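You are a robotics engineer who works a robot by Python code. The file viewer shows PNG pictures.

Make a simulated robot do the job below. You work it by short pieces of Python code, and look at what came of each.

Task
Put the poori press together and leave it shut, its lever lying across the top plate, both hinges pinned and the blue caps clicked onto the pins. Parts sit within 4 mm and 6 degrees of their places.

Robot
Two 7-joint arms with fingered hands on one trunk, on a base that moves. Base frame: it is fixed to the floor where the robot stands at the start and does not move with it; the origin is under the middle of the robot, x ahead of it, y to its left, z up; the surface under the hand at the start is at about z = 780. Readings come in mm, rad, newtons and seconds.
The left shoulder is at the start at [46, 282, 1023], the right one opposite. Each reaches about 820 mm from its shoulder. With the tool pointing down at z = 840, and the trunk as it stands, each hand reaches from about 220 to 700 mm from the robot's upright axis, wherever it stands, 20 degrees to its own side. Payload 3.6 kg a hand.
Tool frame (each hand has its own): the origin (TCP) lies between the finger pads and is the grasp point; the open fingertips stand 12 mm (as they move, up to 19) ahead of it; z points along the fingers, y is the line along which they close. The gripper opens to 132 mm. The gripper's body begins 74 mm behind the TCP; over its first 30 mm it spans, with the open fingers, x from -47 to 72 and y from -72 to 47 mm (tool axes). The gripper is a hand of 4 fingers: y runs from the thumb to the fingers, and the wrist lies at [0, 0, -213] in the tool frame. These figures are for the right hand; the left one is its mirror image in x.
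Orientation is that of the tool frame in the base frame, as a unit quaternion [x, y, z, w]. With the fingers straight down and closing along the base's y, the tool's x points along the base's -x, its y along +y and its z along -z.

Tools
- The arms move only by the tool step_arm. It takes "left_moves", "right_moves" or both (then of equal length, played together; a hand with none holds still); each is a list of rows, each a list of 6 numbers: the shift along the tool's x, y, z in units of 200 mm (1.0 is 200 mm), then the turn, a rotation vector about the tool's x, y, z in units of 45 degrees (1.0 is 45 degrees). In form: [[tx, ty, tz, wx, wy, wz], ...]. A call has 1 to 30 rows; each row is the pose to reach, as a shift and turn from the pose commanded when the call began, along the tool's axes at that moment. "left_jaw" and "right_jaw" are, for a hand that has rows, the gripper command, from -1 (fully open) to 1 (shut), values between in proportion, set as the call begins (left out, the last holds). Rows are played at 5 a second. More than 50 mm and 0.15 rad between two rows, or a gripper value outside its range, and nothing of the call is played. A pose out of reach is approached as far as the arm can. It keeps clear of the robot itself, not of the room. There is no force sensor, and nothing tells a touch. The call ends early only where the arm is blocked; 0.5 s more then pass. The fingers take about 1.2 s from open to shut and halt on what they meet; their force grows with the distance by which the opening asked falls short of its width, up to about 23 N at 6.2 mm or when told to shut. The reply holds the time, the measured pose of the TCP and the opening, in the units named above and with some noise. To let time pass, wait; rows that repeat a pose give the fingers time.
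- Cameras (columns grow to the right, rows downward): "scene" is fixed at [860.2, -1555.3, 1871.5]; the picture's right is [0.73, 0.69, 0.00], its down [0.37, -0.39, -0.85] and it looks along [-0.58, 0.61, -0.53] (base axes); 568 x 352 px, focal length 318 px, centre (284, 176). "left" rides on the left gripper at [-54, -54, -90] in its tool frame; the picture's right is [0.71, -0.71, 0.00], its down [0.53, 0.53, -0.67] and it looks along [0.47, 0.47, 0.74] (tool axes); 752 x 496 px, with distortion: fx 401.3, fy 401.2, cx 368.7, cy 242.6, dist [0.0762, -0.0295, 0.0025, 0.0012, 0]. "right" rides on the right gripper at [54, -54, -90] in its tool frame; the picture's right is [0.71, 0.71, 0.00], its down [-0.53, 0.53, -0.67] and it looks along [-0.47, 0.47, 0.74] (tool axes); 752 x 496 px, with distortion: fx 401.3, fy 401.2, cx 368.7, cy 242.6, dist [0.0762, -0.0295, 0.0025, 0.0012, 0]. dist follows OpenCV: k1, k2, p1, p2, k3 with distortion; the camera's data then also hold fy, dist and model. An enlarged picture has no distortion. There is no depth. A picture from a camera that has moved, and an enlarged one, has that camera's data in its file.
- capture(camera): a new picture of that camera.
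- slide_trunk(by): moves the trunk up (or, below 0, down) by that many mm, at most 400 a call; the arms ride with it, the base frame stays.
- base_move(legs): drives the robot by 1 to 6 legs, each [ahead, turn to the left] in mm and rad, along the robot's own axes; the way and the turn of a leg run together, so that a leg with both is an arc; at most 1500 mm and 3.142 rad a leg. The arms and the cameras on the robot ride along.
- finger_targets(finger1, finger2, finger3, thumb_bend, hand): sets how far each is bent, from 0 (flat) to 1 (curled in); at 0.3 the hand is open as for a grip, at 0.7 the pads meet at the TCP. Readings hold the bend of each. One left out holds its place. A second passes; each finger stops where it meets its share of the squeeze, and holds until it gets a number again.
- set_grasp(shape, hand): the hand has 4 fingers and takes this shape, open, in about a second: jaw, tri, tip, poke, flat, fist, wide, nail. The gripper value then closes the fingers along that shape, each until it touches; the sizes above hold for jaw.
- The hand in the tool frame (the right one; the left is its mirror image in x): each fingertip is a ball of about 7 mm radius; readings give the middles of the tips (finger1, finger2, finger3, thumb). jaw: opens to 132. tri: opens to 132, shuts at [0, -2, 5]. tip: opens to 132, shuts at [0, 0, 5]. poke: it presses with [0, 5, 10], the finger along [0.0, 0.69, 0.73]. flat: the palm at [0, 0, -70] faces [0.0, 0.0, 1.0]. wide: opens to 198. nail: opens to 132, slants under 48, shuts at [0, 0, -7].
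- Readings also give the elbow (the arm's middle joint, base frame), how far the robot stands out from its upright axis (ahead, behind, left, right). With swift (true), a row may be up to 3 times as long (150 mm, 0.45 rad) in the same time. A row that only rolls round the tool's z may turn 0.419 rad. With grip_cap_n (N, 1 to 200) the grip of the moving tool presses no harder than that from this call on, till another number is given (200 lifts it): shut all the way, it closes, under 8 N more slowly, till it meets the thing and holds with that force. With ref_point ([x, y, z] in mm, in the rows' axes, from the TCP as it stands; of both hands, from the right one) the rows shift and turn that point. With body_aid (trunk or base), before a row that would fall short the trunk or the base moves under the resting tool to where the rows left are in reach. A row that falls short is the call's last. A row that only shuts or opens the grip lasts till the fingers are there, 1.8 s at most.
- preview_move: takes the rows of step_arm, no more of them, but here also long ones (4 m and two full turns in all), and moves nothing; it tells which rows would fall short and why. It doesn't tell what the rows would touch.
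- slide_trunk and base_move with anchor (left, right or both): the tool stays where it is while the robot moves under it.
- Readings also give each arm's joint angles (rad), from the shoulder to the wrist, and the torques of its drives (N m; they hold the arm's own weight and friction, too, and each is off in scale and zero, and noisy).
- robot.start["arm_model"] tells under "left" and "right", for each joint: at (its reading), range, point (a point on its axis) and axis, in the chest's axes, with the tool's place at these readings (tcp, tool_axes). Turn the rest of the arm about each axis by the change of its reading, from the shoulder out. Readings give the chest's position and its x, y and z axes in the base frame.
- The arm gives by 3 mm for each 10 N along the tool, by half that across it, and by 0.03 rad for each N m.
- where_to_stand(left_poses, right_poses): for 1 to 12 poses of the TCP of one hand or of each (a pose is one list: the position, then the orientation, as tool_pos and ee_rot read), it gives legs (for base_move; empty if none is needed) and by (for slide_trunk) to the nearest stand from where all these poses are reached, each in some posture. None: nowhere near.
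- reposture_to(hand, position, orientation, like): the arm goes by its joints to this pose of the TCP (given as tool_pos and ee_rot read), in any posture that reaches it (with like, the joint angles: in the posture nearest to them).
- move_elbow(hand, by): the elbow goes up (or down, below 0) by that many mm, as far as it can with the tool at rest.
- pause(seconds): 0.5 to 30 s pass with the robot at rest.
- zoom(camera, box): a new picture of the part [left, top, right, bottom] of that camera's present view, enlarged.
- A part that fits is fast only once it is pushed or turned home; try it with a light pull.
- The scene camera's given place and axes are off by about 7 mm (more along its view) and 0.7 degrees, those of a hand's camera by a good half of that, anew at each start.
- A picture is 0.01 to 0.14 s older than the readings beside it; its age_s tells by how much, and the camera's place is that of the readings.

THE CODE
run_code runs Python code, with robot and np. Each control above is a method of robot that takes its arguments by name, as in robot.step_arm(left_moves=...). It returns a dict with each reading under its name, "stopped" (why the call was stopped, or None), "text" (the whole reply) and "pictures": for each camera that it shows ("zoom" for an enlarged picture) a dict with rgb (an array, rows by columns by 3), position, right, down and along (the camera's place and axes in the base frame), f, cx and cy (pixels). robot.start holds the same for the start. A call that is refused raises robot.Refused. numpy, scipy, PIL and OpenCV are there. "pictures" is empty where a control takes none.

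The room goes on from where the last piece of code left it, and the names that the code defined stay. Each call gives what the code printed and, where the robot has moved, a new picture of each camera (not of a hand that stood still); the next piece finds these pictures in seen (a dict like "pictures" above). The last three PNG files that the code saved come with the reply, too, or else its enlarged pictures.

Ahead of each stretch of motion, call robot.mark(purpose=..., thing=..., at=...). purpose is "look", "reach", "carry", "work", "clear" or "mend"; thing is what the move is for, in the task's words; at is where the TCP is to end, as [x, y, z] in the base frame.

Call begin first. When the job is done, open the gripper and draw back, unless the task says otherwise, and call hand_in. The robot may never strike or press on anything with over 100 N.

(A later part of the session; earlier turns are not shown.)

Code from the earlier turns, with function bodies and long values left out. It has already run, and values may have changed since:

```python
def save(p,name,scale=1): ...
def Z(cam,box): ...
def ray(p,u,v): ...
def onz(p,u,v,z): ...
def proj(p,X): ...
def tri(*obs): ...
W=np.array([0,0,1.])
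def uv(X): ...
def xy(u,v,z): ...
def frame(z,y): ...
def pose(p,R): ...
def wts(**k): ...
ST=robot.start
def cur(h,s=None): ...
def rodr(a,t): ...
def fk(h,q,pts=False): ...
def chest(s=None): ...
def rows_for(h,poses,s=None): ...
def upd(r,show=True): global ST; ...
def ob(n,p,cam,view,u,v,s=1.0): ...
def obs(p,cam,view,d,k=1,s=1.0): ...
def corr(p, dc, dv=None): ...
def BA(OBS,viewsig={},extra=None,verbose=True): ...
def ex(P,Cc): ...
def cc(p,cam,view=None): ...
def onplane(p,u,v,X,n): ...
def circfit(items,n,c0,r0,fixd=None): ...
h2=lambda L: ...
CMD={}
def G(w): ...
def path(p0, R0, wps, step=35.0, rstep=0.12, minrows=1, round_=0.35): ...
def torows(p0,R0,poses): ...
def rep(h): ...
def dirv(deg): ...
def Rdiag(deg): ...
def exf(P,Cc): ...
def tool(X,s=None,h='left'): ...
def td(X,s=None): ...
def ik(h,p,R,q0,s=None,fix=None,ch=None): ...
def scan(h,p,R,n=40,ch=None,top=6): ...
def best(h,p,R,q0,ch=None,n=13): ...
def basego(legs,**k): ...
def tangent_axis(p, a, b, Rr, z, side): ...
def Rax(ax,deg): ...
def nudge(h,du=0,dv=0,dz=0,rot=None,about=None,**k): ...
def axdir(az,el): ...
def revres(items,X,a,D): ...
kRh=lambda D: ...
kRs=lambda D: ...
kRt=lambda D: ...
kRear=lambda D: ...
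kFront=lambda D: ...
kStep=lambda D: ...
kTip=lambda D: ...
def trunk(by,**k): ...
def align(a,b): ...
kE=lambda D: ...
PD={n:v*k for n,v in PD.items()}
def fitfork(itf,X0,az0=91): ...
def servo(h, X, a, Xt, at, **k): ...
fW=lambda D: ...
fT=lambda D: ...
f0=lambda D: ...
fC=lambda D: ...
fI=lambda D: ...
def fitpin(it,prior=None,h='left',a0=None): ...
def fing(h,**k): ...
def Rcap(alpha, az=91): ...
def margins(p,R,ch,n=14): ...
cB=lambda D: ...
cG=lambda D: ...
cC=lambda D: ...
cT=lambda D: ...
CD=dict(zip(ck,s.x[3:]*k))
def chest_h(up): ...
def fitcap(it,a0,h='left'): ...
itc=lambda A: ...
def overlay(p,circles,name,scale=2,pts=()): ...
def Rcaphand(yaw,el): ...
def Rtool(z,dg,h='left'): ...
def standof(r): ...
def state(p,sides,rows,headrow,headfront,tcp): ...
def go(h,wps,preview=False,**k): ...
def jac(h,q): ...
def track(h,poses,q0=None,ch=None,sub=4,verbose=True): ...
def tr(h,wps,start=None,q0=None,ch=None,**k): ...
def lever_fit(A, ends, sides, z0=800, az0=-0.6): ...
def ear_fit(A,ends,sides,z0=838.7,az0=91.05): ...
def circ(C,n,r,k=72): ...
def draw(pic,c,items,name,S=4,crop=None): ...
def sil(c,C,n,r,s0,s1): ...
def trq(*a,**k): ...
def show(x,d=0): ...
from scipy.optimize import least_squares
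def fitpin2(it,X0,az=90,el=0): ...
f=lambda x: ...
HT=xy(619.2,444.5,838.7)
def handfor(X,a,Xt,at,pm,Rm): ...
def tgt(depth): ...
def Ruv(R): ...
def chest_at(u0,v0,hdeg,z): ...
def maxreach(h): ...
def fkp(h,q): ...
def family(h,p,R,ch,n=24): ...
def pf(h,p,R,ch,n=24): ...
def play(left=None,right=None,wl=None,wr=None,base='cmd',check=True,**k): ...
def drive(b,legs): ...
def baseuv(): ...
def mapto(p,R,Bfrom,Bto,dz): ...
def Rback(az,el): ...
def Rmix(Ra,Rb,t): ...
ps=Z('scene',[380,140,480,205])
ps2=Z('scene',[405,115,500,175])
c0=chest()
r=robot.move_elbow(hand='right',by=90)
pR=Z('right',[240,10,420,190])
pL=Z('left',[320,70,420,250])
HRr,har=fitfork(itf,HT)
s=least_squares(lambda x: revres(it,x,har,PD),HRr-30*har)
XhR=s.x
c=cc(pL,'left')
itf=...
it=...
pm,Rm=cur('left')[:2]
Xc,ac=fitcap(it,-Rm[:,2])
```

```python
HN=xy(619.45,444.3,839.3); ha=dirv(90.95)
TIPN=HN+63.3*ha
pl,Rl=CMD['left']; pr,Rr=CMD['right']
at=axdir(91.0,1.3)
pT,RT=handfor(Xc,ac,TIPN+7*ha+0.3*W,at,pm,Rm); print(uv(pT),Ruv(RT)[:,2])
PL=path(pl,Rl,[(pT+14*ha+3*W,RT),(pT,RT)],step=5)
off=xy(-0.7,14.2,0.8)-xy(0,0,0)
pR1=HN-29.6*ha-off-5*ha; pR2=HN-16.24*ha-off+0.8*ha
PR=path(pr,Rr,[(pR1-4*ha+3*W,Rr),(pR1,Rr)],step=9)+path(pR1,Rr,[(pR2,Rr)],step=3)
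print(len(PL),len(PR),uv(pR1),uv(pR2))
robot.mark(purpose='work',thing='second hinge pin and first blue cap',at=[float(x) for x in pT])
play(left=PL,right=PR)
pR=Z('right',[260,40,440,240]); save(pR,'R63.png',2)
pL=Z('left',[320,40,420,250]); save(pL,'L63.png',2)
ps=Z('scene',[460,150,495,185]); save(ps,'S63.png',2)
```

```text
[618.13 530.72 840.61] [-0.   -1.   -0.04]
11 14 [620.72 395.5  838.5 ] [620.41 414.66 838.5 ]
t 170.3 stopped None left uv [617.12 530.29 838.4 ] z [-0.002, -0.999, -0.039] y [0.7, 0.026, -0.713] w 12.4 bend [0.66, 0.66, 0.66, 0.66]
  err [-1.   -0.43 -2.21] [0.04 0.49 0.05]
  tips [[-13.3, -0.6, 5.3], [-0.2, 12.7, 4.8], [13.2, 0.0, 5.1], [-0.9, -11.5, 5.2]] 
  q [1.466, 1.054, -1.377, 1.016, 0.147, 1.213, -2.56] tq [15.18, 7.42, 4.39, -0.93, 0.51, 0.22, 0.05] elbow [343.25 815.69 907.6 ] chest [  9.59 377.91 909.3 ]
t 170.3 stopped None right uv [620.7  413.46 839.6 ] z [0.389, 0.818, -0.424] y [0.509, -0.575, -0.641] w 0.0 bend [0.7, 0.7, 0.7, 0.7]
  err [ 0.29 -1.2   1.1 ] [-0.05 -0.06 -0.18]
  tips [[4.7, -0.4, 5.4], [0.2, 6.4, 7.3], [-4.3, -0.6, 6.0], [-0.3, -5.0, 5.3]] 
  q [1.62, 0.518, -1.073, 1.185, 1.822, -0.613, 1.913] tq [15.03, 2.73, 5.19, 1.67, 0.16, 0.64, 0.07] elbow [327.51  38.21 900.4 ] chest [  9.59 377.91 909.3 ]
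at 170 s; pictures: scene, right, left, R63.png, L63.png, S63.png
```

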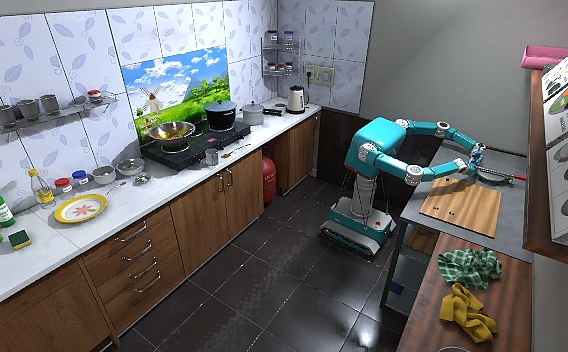

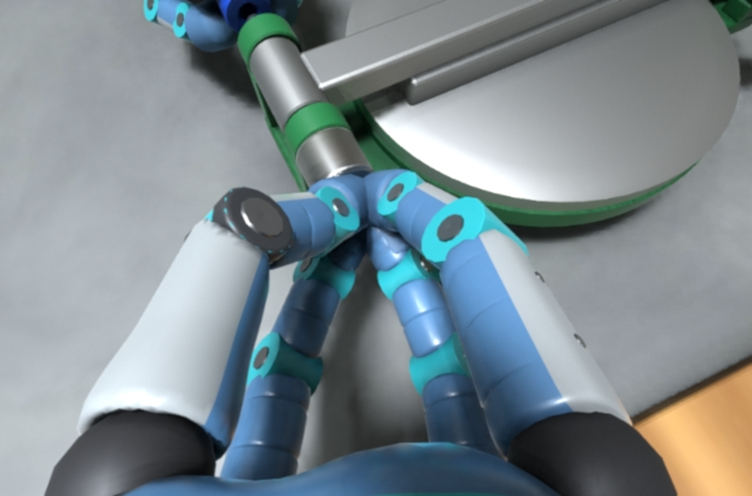

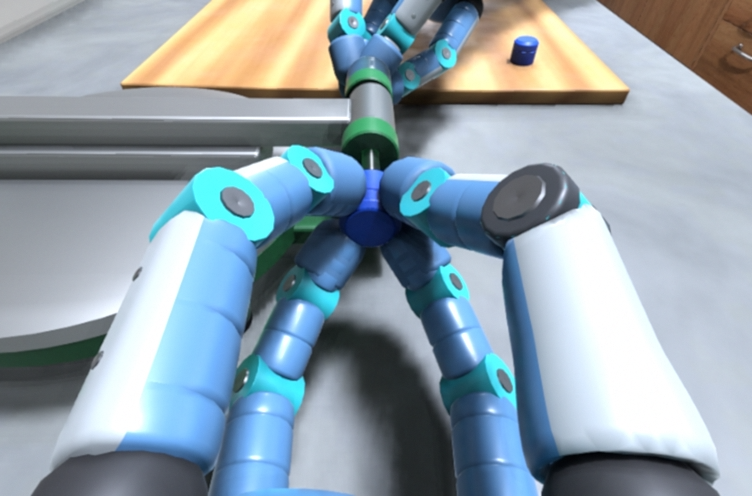

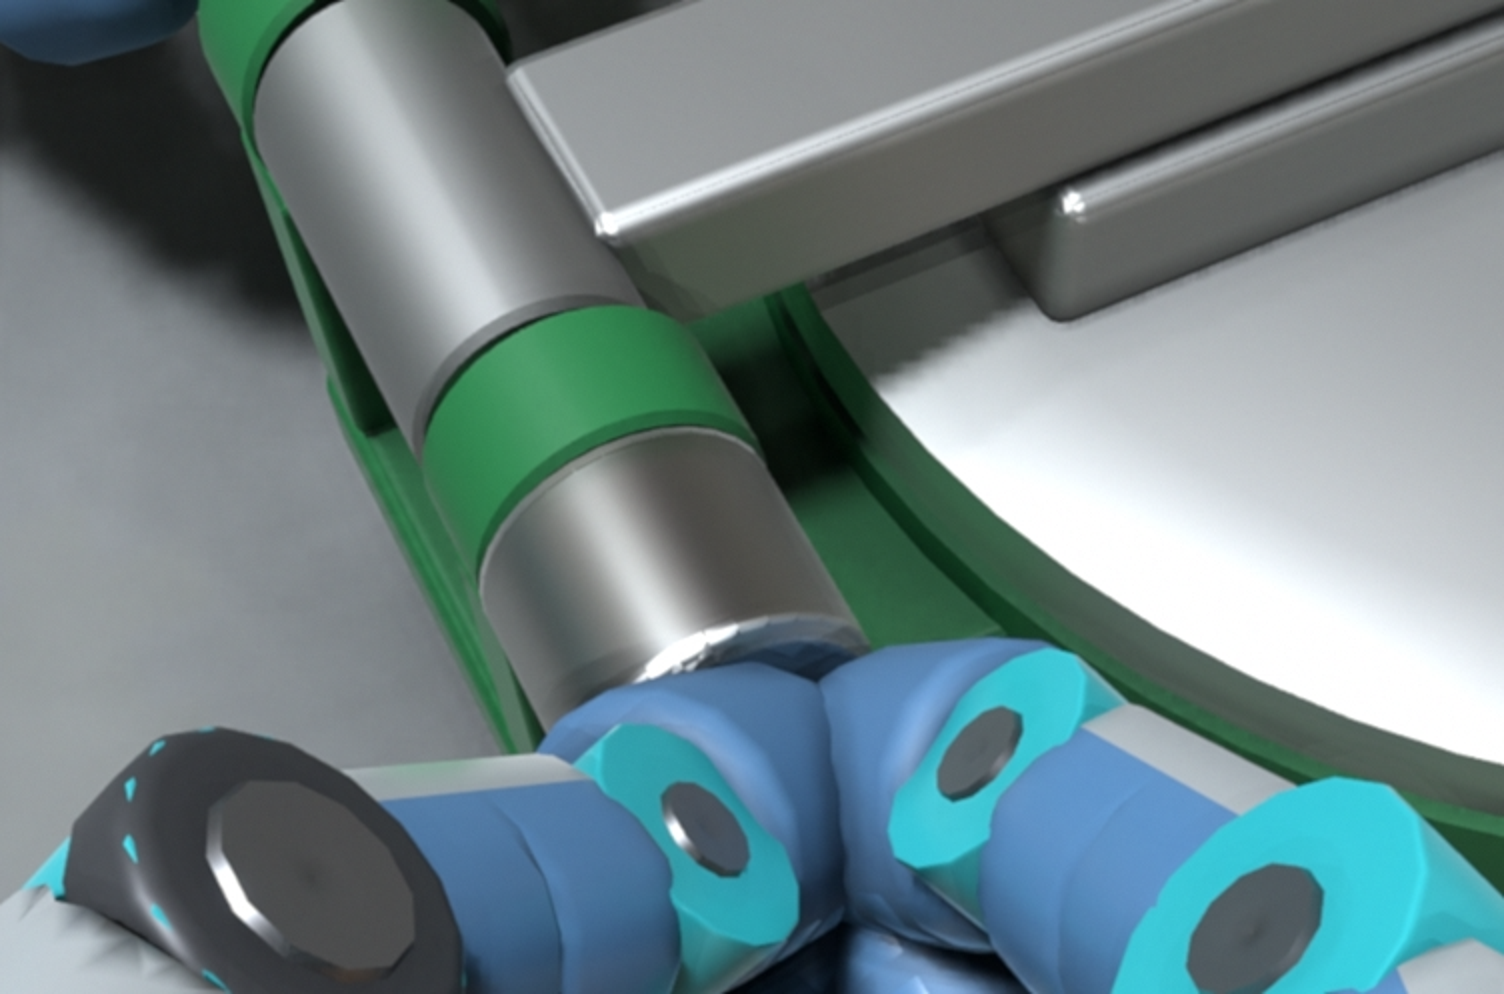

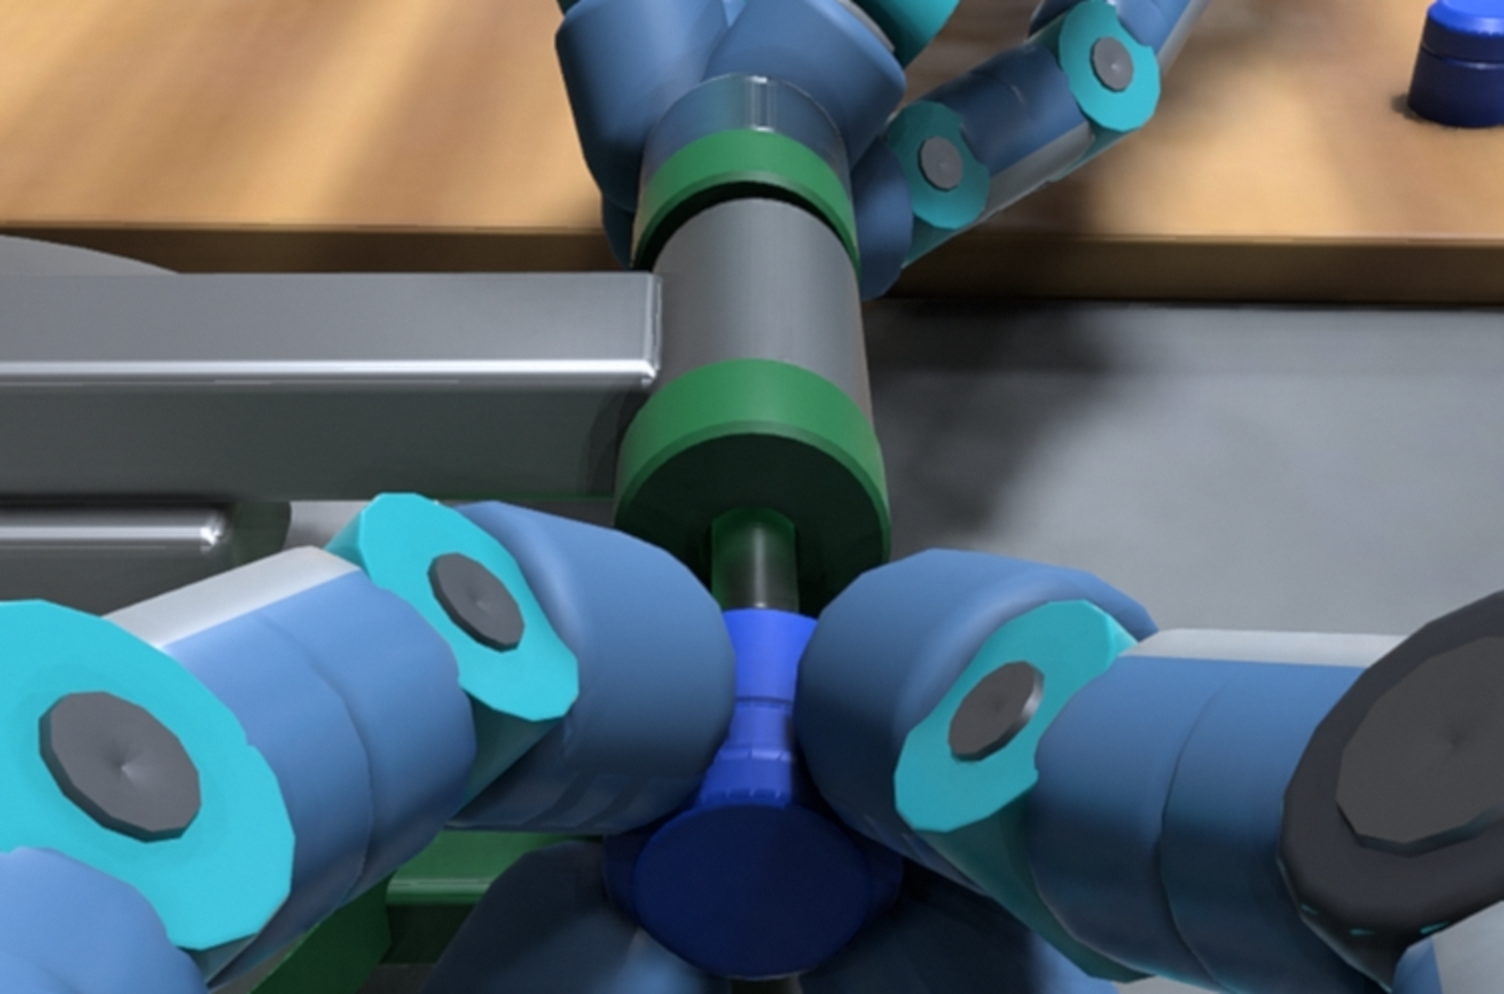

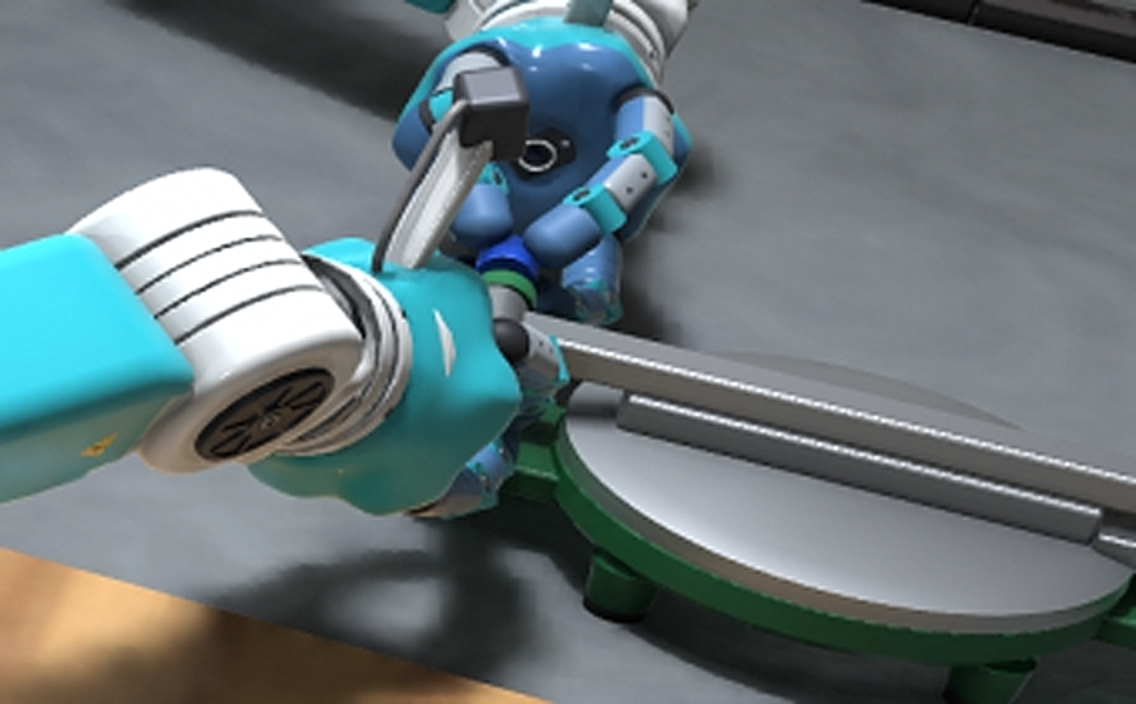

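```python
pR2_=Z('right',[205,0,315,70]); save(pR2_,'R63b.png',2)
pL2=Z('left',[330,105,415,200]); save(pL2,'L63b.png',2)
c=cc(pL,'left')
itf=[(c,'side',kE,[(634,255),(860,265),(614,520),(890,540)]),(c,'rim',f0,[(752,129)]),(c,'rim',fT,[(750,171)]),(c,'rim',fI,[(752,359)]),(c,'rim',fW,[(752,420)])]
HRl,hal=fitfork(itf,HT)
it=[(c,'rim',cB,[(765,609)]),(c,'rim',cG,[(762,702)]),(c,'rim',cC,[(760,748),(603,858),(902,870),(756,980)]),(c,'rim',cT,[(635,885),(871,887),(754,803),(756,976)])]
pm,Rm=cur('left')[:2]
Xc,ac=fitcap(it,-Rm[:,2])
print('axis at mouth',uv(HRl+((Xc-HRl)@hal)*hal))
```

```text
hole [619.51 443.8  839.54] 90.80389525459444 0.18
mouth [618.91 514.33 838.1 ] axis [-0.028, 0.999, 0.025] in hand [-0.34 -1.81 15.96] [0.8  1.68] res 0.34
axis at mouth [618.52 514.32 839.54]
at 170 s; pictures: R63b.png, L63b.png
```

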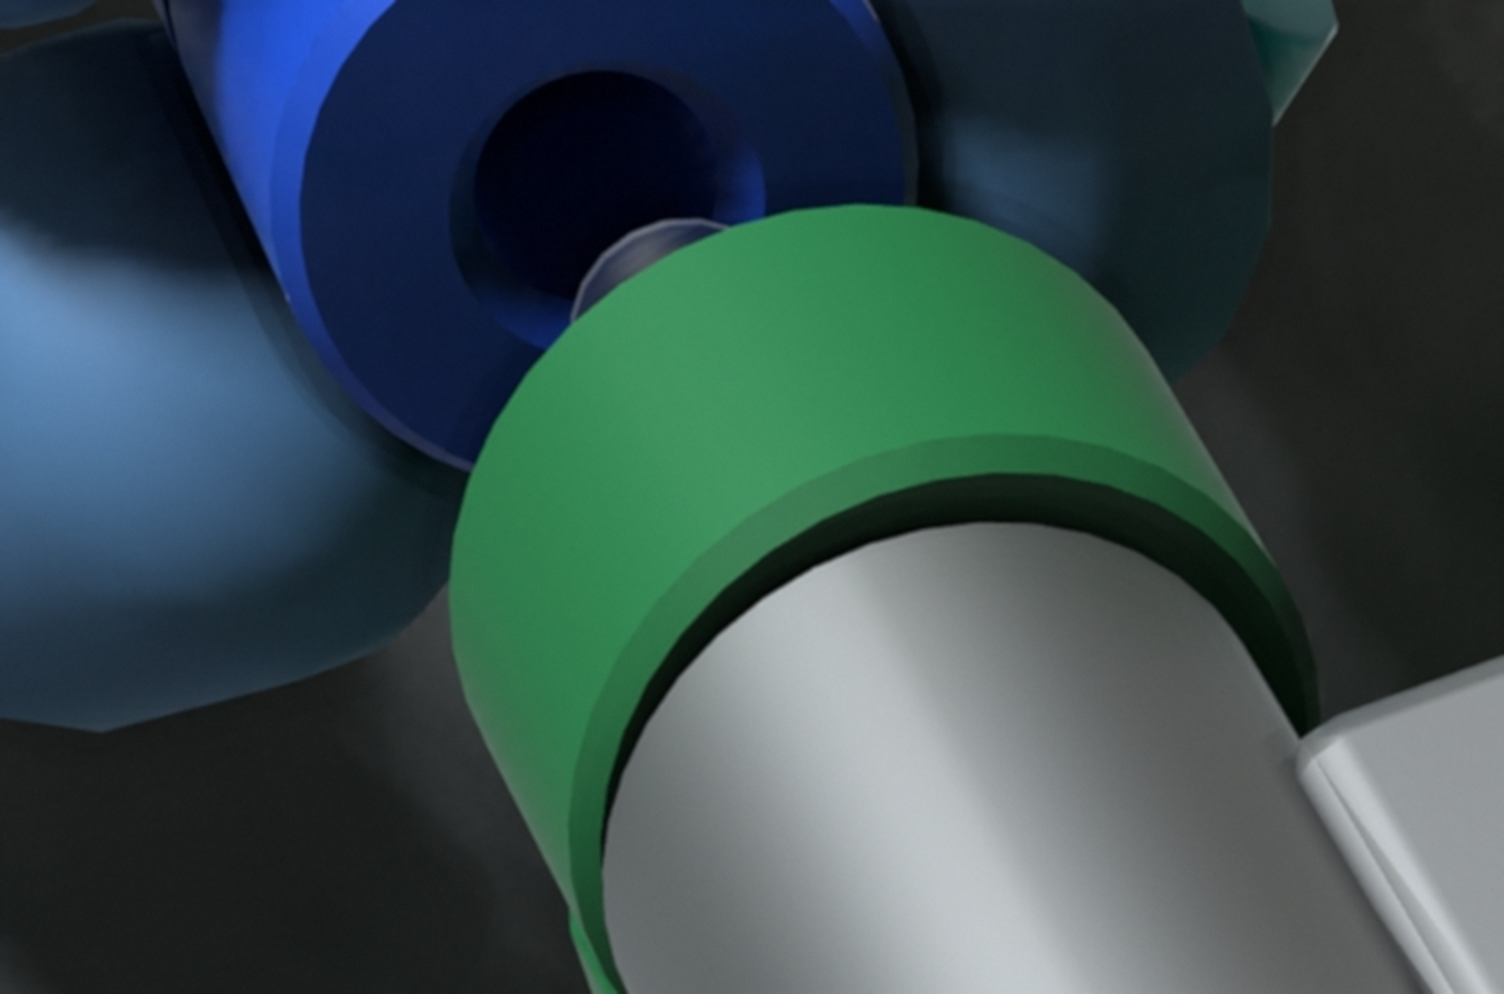

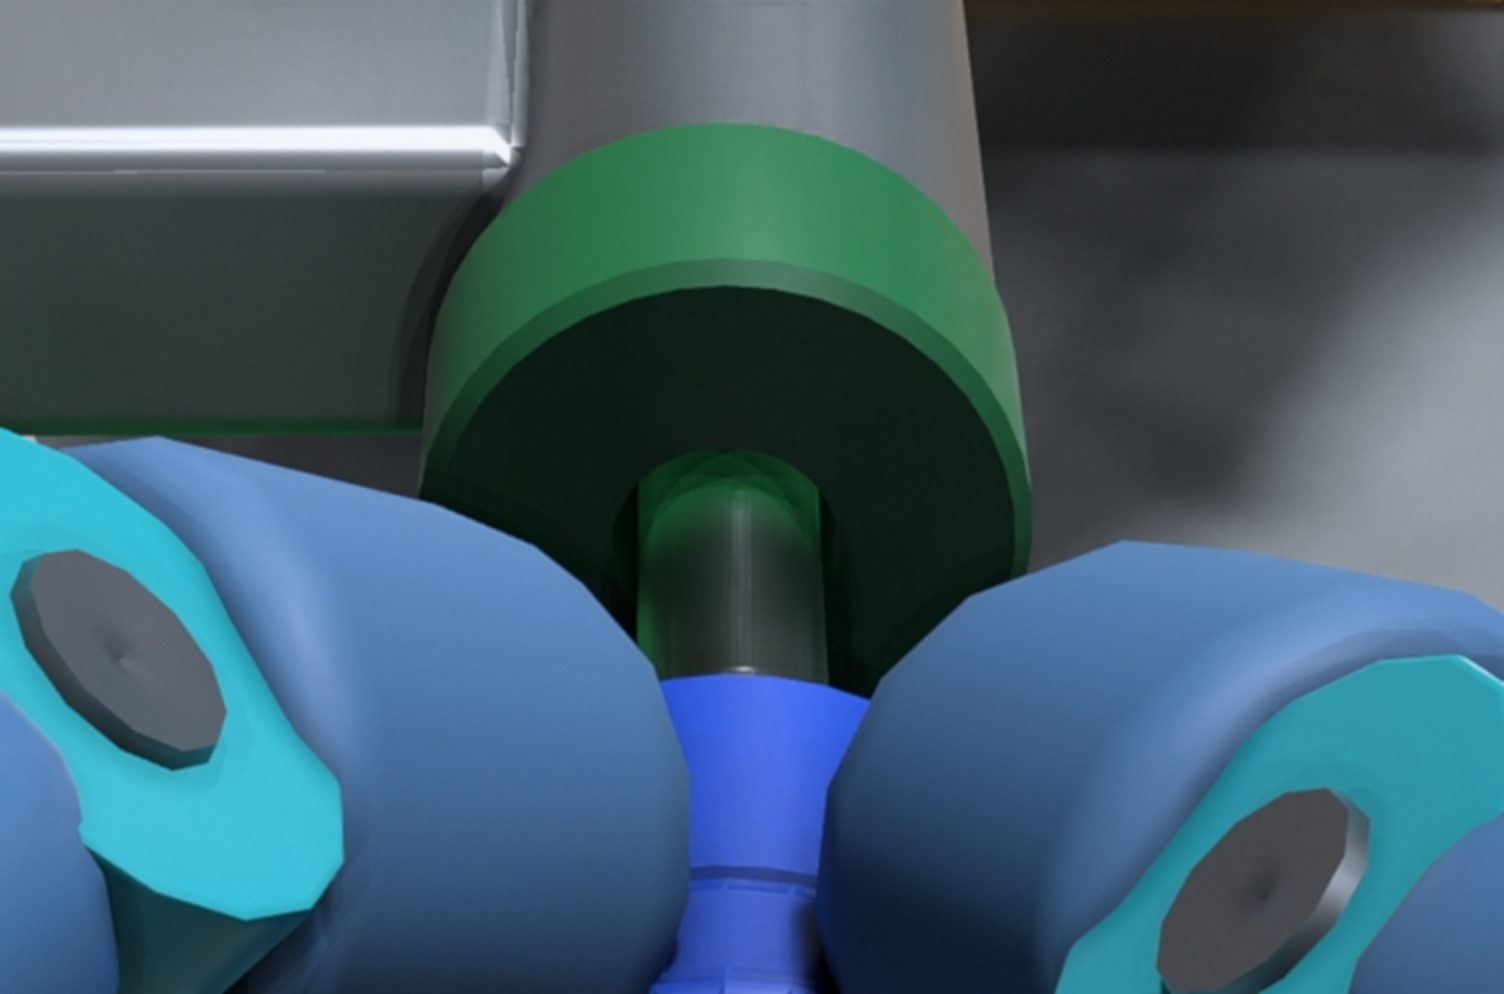

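```python
cR=cc(pR,'right'); cRb=cc(pR2_,'right'); cL=cc(pL,'left'); cLb=cc(pL2,'left')
itfR=[(cRb,'side',kE,[(470,715),(540,850),(1150,350),(1270,560)]),(cRb,'rim',fW,[(865,204),(449,580),(600,292)]),(cRb,'rim',fI,[(1010,434),(569,830),(730,545)]),
      (cR,'side',kE,[(440,510),(470,568),(700,350),(745,422)]),(cR,'rim',fT,[(605,305),(422,450)]),(cR,'rim',f0,[(680,410),(476,570)])]
HRr,har=fitfork(itfR,HT)
itfL=itf+[(cLb,'rim',fI,[(735,122)]),(cLb,'rim',fW,[(733,257),(1032,520),(422,470)])]
HRl,hal=fitfork(itfL,HT)
def shifted(c,d): c=dict(c); c['position']=c['position']+d; return c
dR=(HRl+46*hal)-(HRr+46*har)
cRs=shifted(cRb,dR)
kMouth=lambda D:(0,3.9); kFace=lambda D:(0.0,8.35); kB2=lambda D:(0.65,9.0)
itc=[(cL,'rim',cG,[(762,702)]),(cL,'rim',cC,[(760,748),(603,858),(902,870),(756,980)]),(cL,'rim',cT,[(635,885),(871,887),(754,803),(756,976)]),(cLb,'rim',kB2,[(735,674)]),
     (cRs,'rim',kMouth,[(450,225),(765,190),(610,63),(540,345)]),(cRs,'rim',kB2,[(271,220),(917,170),(400,435)])]
f=lambda x: revres(itc,x[:3],axdir(x[3],x[4]),CD)
s=least_squares(f,np.r_[Xc,91,1]); Xc2=s.x[:3]; ac2=axdir(s.x[3],s.x[4]); print('cap',uv(Xc2),s.x[3:],np.round(s.fun,2))
itp=[(cRs,'rim',kTip,[(685,219),(573,320),(610,250)]),(cLb,'rim',kTip,[(740,668)]),(cLb,'side',kRt,[(638,520),(638,630),(821,520),(828,670)])]
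f=lambda x: revres(itp,x[:3]-PD['L']*hal,hal,PD)
s=least_squares(f,HRl+63*hal); Tp=s.x; print('tip',uv(Tp),np.round(s.fun,2),'axis',uv(HRl+63*hal))
d=Xc2-Tp; print('mouth-tip',d@np.cross(hal,W),d@hal,d[2])
```

```text
hole [618.78 442.74 842.44] 91.05995958883697 0.24
hole [619.51 443.8  839.52] 90.80754446642513 0.19
cap [618.33 513.44 837.6 ] [89.4   0.83] [ 0.02 -0.06 -0.07 -0.13  0.14  0.35  0.42  0.09  0.2   0.25  0.41  0.5   0.21  0.39 -0.07 -0.01 -0.08]
tip [618.39 506.65 839.2 ] [-0.01  0.06 -0.02  0.01 -0.03 -0.07 -0.08 -0.08] axis [618.62 506.79 839.52]
mouth-tip 0.03449864939737702 6.794252046055284 -1.6036179077721044
at 170 s; pictures: none, as the robot has not moved
```

```python
pl,Rl=CMD['left']; pr,Rr=CMD['right']
ha=dirv(90.9)
p1=pl+1.4*W-3.5*ha; p2=pl+1.4*W-9.5*ha
PL=[(pl+1.0*W-1.5*ha,Rl),(p1,Rl)]+path(p1,Rl,[(p2,Rl)],step=1.5)
PR=path(pr,Rr,[(pr+1.0*ha,Rr)],step=0.2)
robot.mark(purpose='work',thing='first blue cap',at=[float(x) for x in p2-8*ha])
play(left=PL,right=PR[:len(PL)] if len(PR)>len(PL) else PR)
pRb=Z('right',[205,0,355,190]); save(pRb,'R64b.png',2)
pLb=Z('left',[320,90,425,250]); save(pLb,'L64b.png',2)
```

```text
t 172.4 stopped None left uv [617.62 521.33 842.  ] z [-0.001, -0.999, -0.04] y [0.703, 0.027, -0.711] w 12.4 bend [0.66, 0.66, 0.66, 0.66]
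  err [-0.65  0.11 -0.01] [0.09 0.3  0.08]
  tips [[-13.3, -0.6, 5.3], [-0.2, 12.7, 4.8], [13.2, 0.0, 5.1], [-0.9, -11.5, 5.2]] 
  q [1.471, 1.047, -1.374, 1.03, 0.141, 1.19, -2.555] tq [15.44, 6.82, 4.6, -0.91, 0.59, 0.24, 0.05] elbow [345.96 815.47 907.6 ] chest [  9.76 377.78 909.3 ]
t 172.4 stopped None right uv [619.7  413.55 838.7 ] z [0.389, 0.818, -0.424] y [0.509, -0.575, -0.641] w 0.0 bend [0.7, 0.7, 0.7, 0.7]
  err [-0.69 -2.11  0.2 ] [-0.05 -0.06 -0.18]
  tips [[4.7, -0.4, 5.4], [0.2, 6.4, 7.3], [-4.3, -0.6, 6.0], [-0.3, -5.0, 5.3]] 
  q [1.621, 0.518, -1.075, 1.185, 1.82, -0.614, 1.916] tq [15.26, 2.06, 5.65, 2.16, 0.49, 0.83, -0.01] elbow [327.51  38.21 900.4 ] chest [  9.76 377.78 909.3 ]
at 172 s; pictures: scene, left, R64b.png, L64b.png
```

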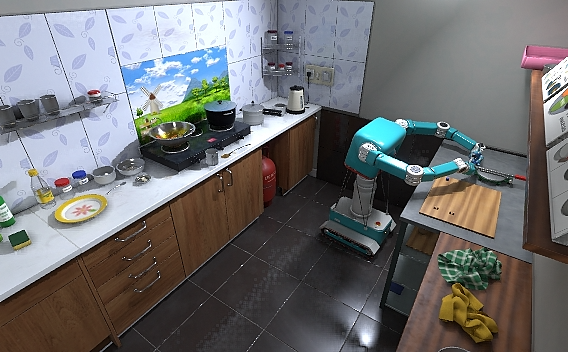

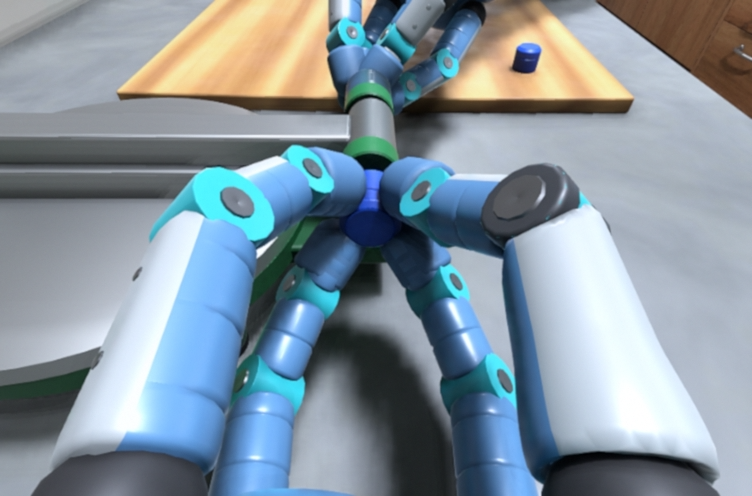

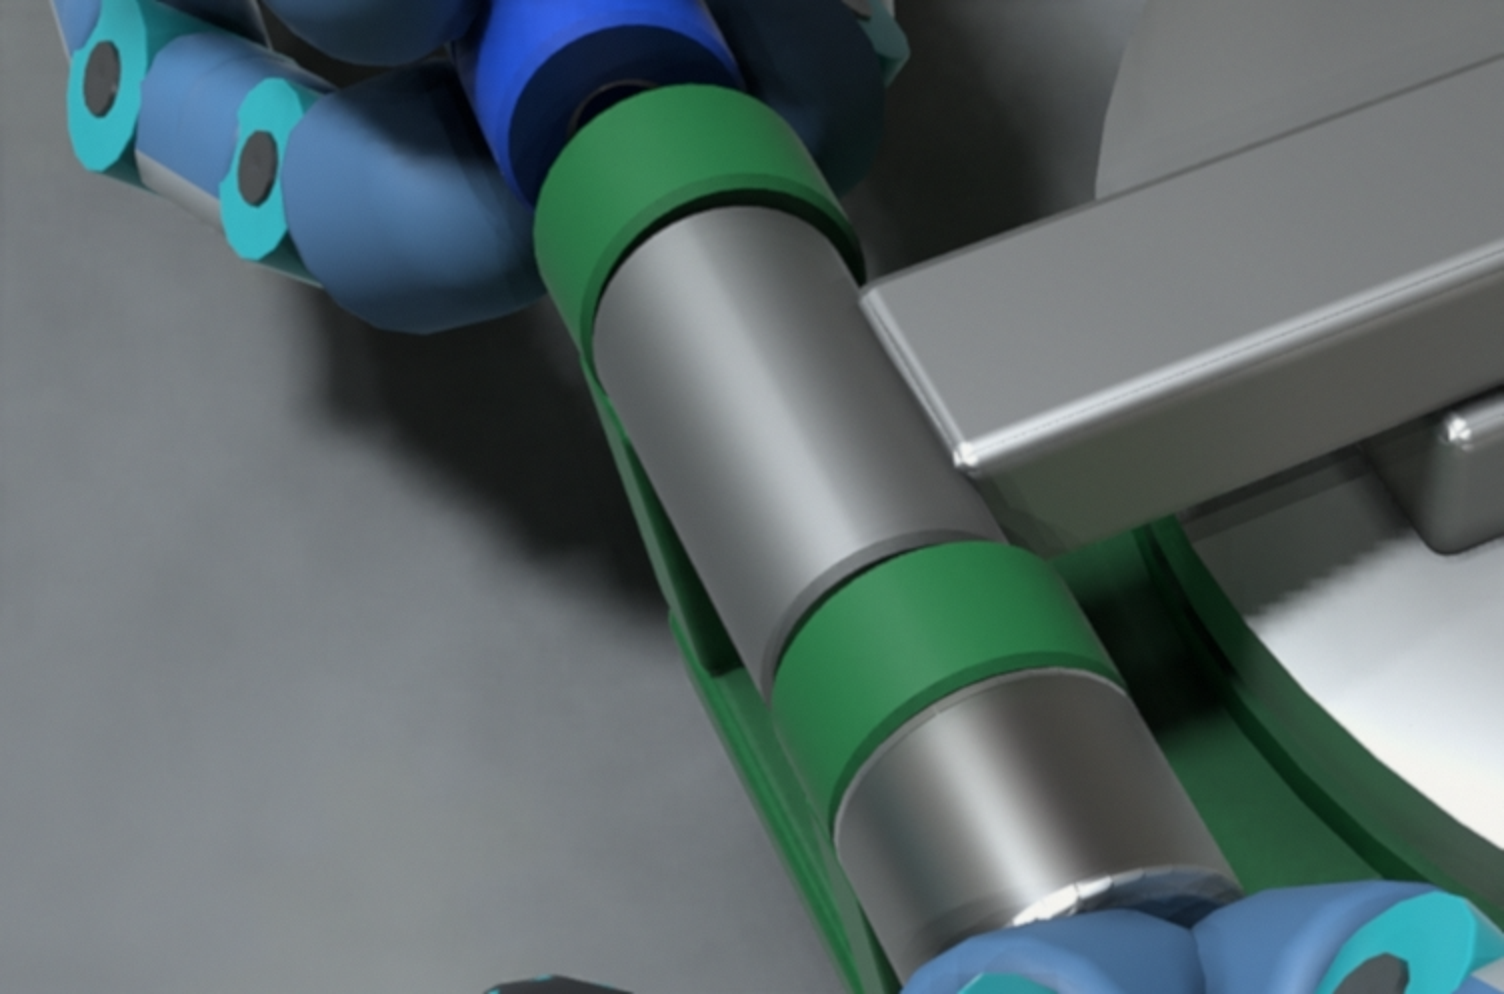

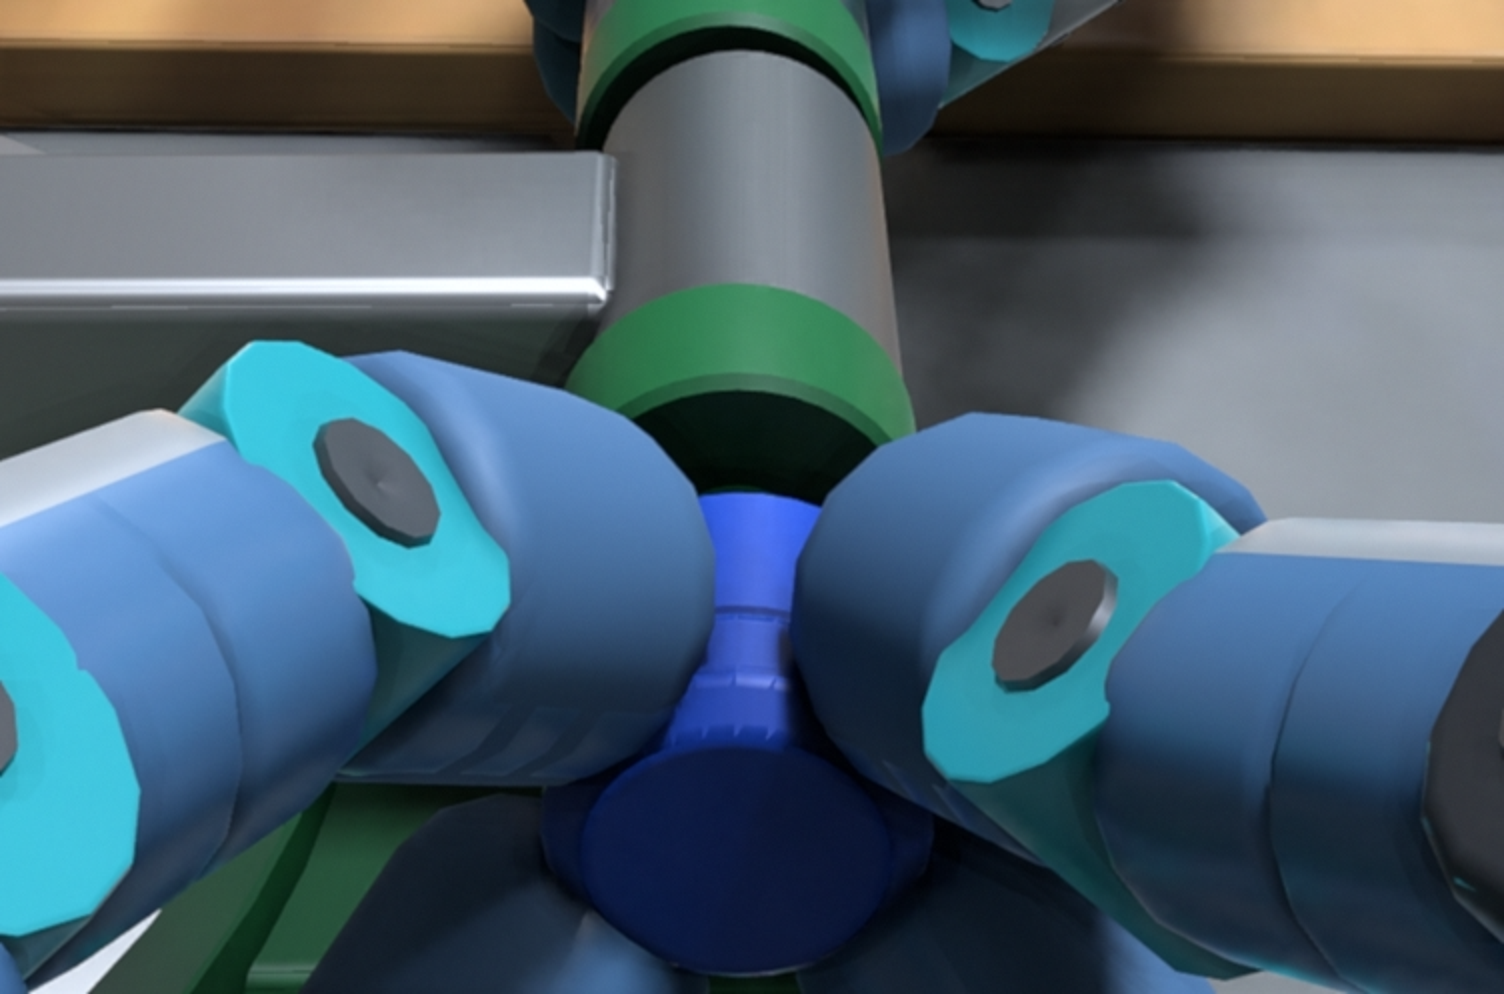

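```python
pl,Rl=CMD['left']; pr,Rr=CMD['right']
n=8
PL=[(pl,Rl)]*2+[(pl-9.0*ha*(i+1)/n,Rl) for i in range(n)]
PR=[(pr,Rr)]*2+[(pr+2.0*ha*(i+1)/n,Rr) for i in range(n)]
play(left=PL,right=PR,wl=0,grip_cap_n=200)
pRb=Z('right',[205,0,355,190]); save(pRb,'R65b.png',2)
pLb=Z('left',[320,90,425,250]); save(pLb,'L65b.png',2)
```

```text
t 174.9 stopped None left uv [618.21 513.88 841.6 ] z [0.002, -0.999, -0.039] y [0.701, 0.029, -0.713] w 13.4 bend [0.67, 0.67, 0.67, 0.66]
  err [-0.21  1.66 -0.41] [0.05 0.45 0.24]
  tips [[-12.1, 0.1, 4.7], [0.3, 13.3, 4.6], [11.7, -0.1, 5.4], [-0.4, -10.0, 4.6]] 
  q [1.473, 1.038, -1.368, 1.044, 0.14, 1.166, -2.555] tq [15.48, 5.53, 4.63, 0.31, 0.47, 0.24, 0.06] elbow [344.04 814.52 907.3 ] chest [  9.47 377.84 909.3 ]
t 174.9 stopped None right uv [621.45 412.6  839.3 ] z [0.389, 0.818, -0.424] y [0.509, -0.575, -0.641] w 0.0 bend [0.7, 0.7, 0.7, 0.7]
  err [ 1.09 -5.06  0.8 ] [-0.05 -0.06 -0.18]
  tips [[4.7, -0.4, 5.4], [0.2, 6.4, 7.3], [-4.3, -0.6, 6.0], [-0.3, -5.0, 5.3]] 
  q [1.62, 0.515, -1.073, 1.182, 1.82, -0.614, 1.913] tq [15.25, -0.04, 4.96, 2.45, 0.46, 0.99, -0.03] elbow [331.92  38.88 896.7 ] chest [  9.47 377.84 909.3 ]
at 175 s; pictures: scene, left, R65b.png, L65b.png
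```

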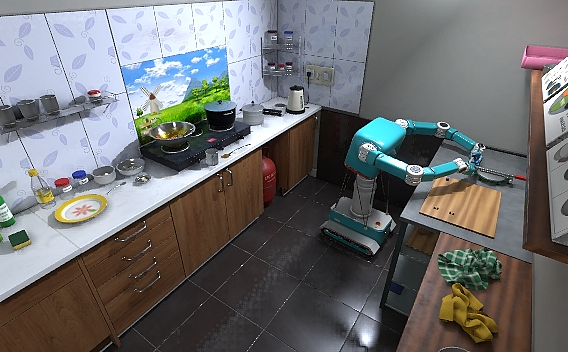

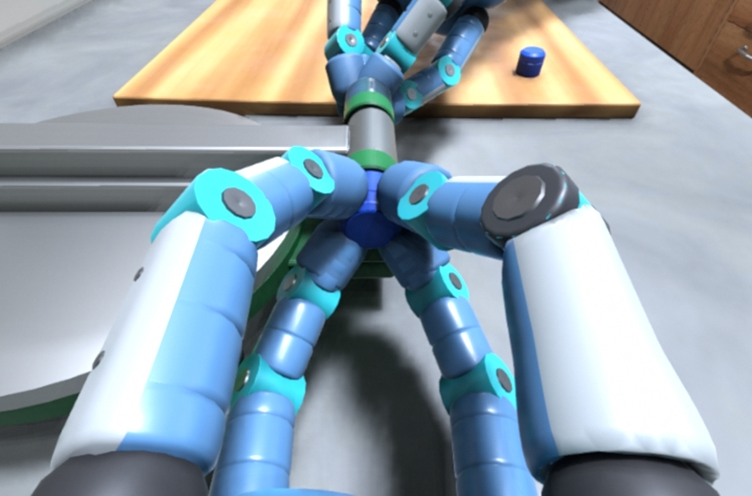

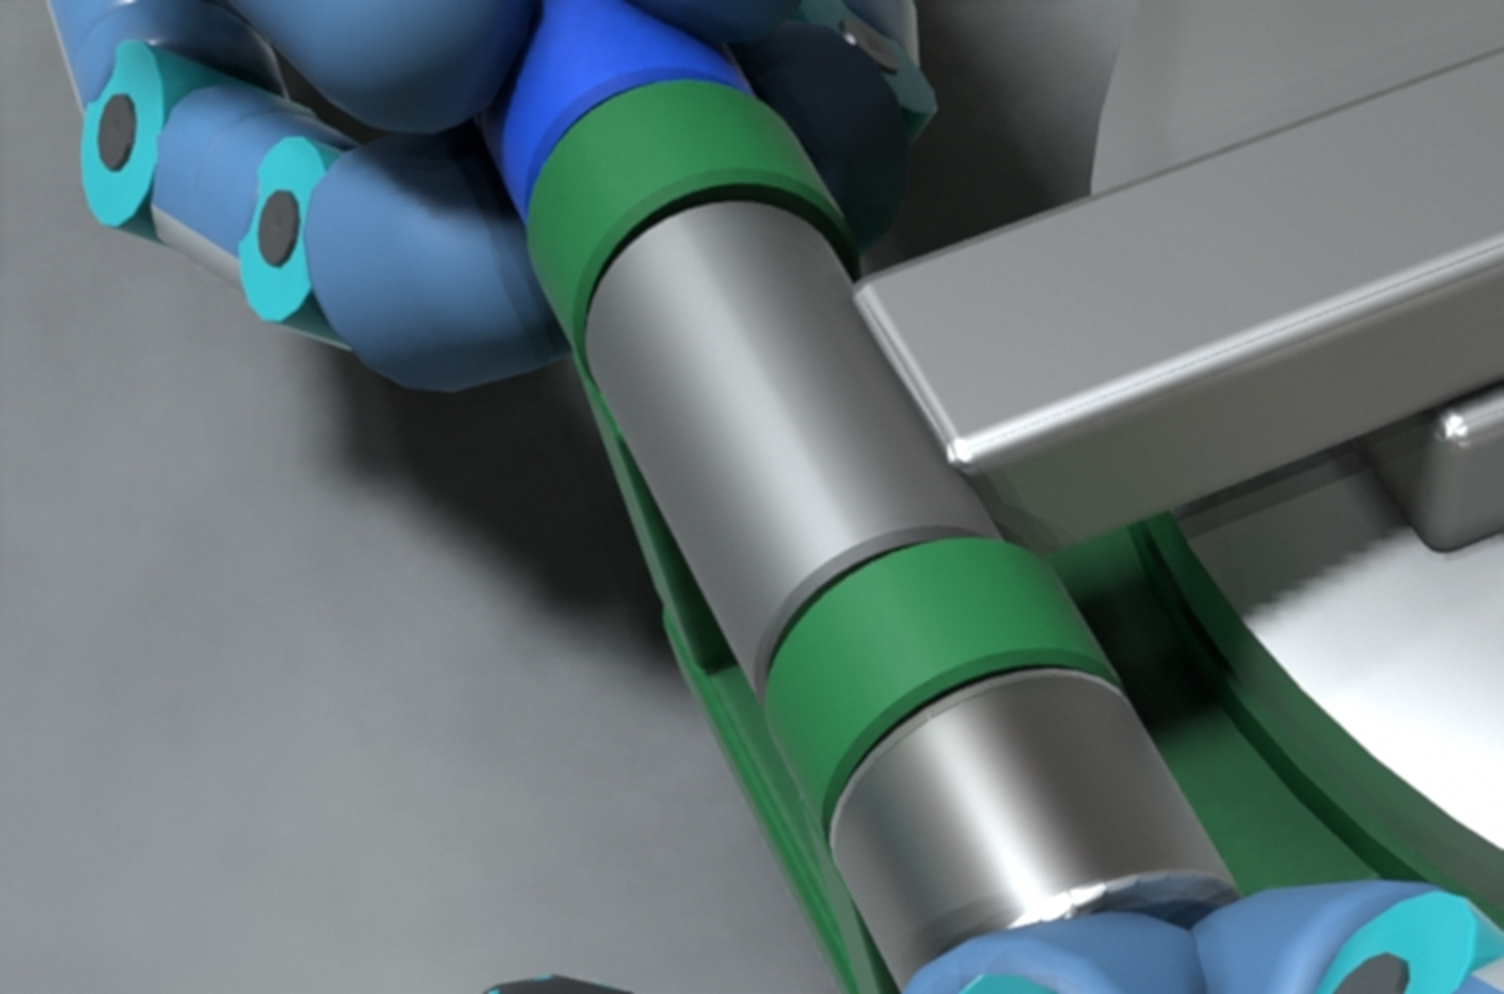

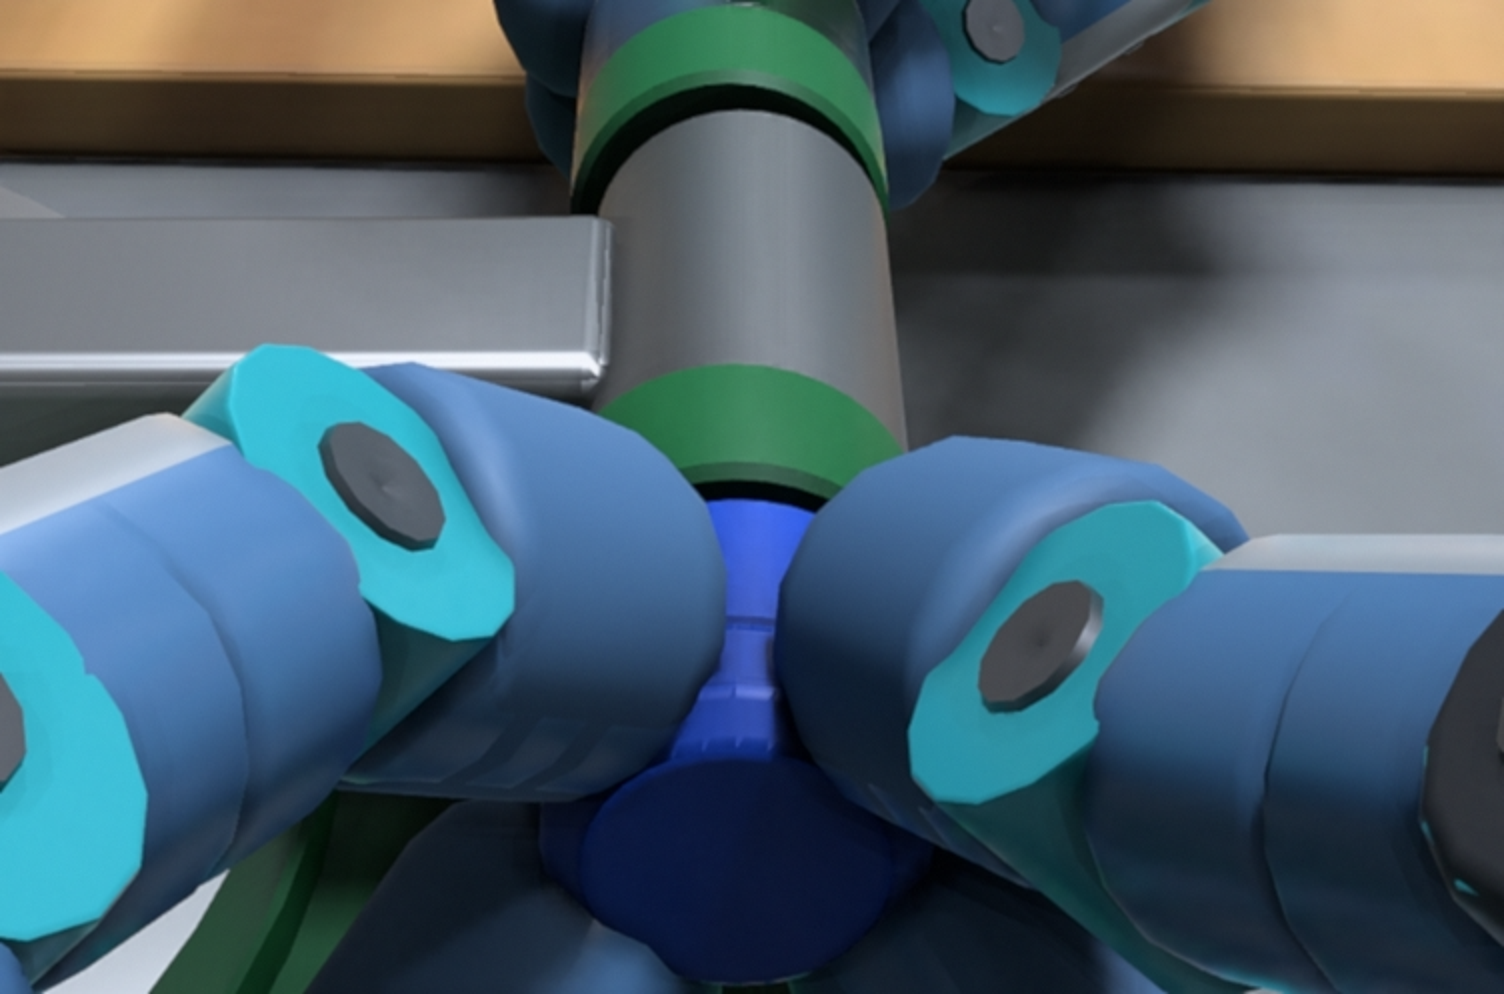

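```python
pl,Rl=CMD['left']; pr,Rr=CMD['right']
n=5
PL=[(pl-4.5*ha*(i+1)/n,Rl) for i in range(n)]
PR=[(pr+3.5*ha*(i+1)/n,Rr) for i in range(n)]
play(left=PL,right=PR)
pRb=Z('right',[205,0,355,190]); save(pRb,'R66b.png',2)
pLb=Z('left',[320,90,425,250]); save(pLb,'L66b.png',2)
```

```text
t 176.4 stopped None left uv [618.77 512.55 842.3 ] z [0.005, -0.999, -0.04] y [0.701, 0.032, -0.713] w 13.5 bend [0.67, 0.68, 0.67, 0.66]
  err [0.28 4.83 0.29] [0.14 0.44 0.45]
  tips [[-12.1, 0.1, 4.7], [-0.8, 11.6, 3.5], [11.7, -0.1, 5.4], [-0.4, -10.0, 4.6]] 
  q [1.473, 1.038, -1.367, 1.042, 0.136, 1.162, -2.552] tq [17.33, 1.41, 5.06, 1.49, 0.62, -0.08, 0.05] elbow [345.07 811.98 905.3 ] chest [  9.39 377.95 909.3 ]
t 176.4 stopped None right uv [621.47 412.7  839.4 ] z [0.391, 0.815, -0.427] y [0.507, -0.579, -0.639] w 0.0 bend [0.7, 0.7, 0.7, 0.71]
  err [ 1.16 -8.46  0.9 ] [-0.25  0.02 -0.36]
  tips [[4.7, -0.4, 5.4], [0.2, 6.4, 7.3], [-4.3, -0.6, 6.0], [-0.3, -5.0, 5.3]] 
  q [1.623, 0.517, -1.079, 1.183, 1.815, -0.613, 1.923] tq [16.64, -2.59, 5.52, 3.86, 0.82, 1.4, -0.04] elbow [331.52  36.82 900.  ] chest [  9.39 377.95 909.3 ]
at 176 s; pictures: scene, R66b.png, L66b.png
```

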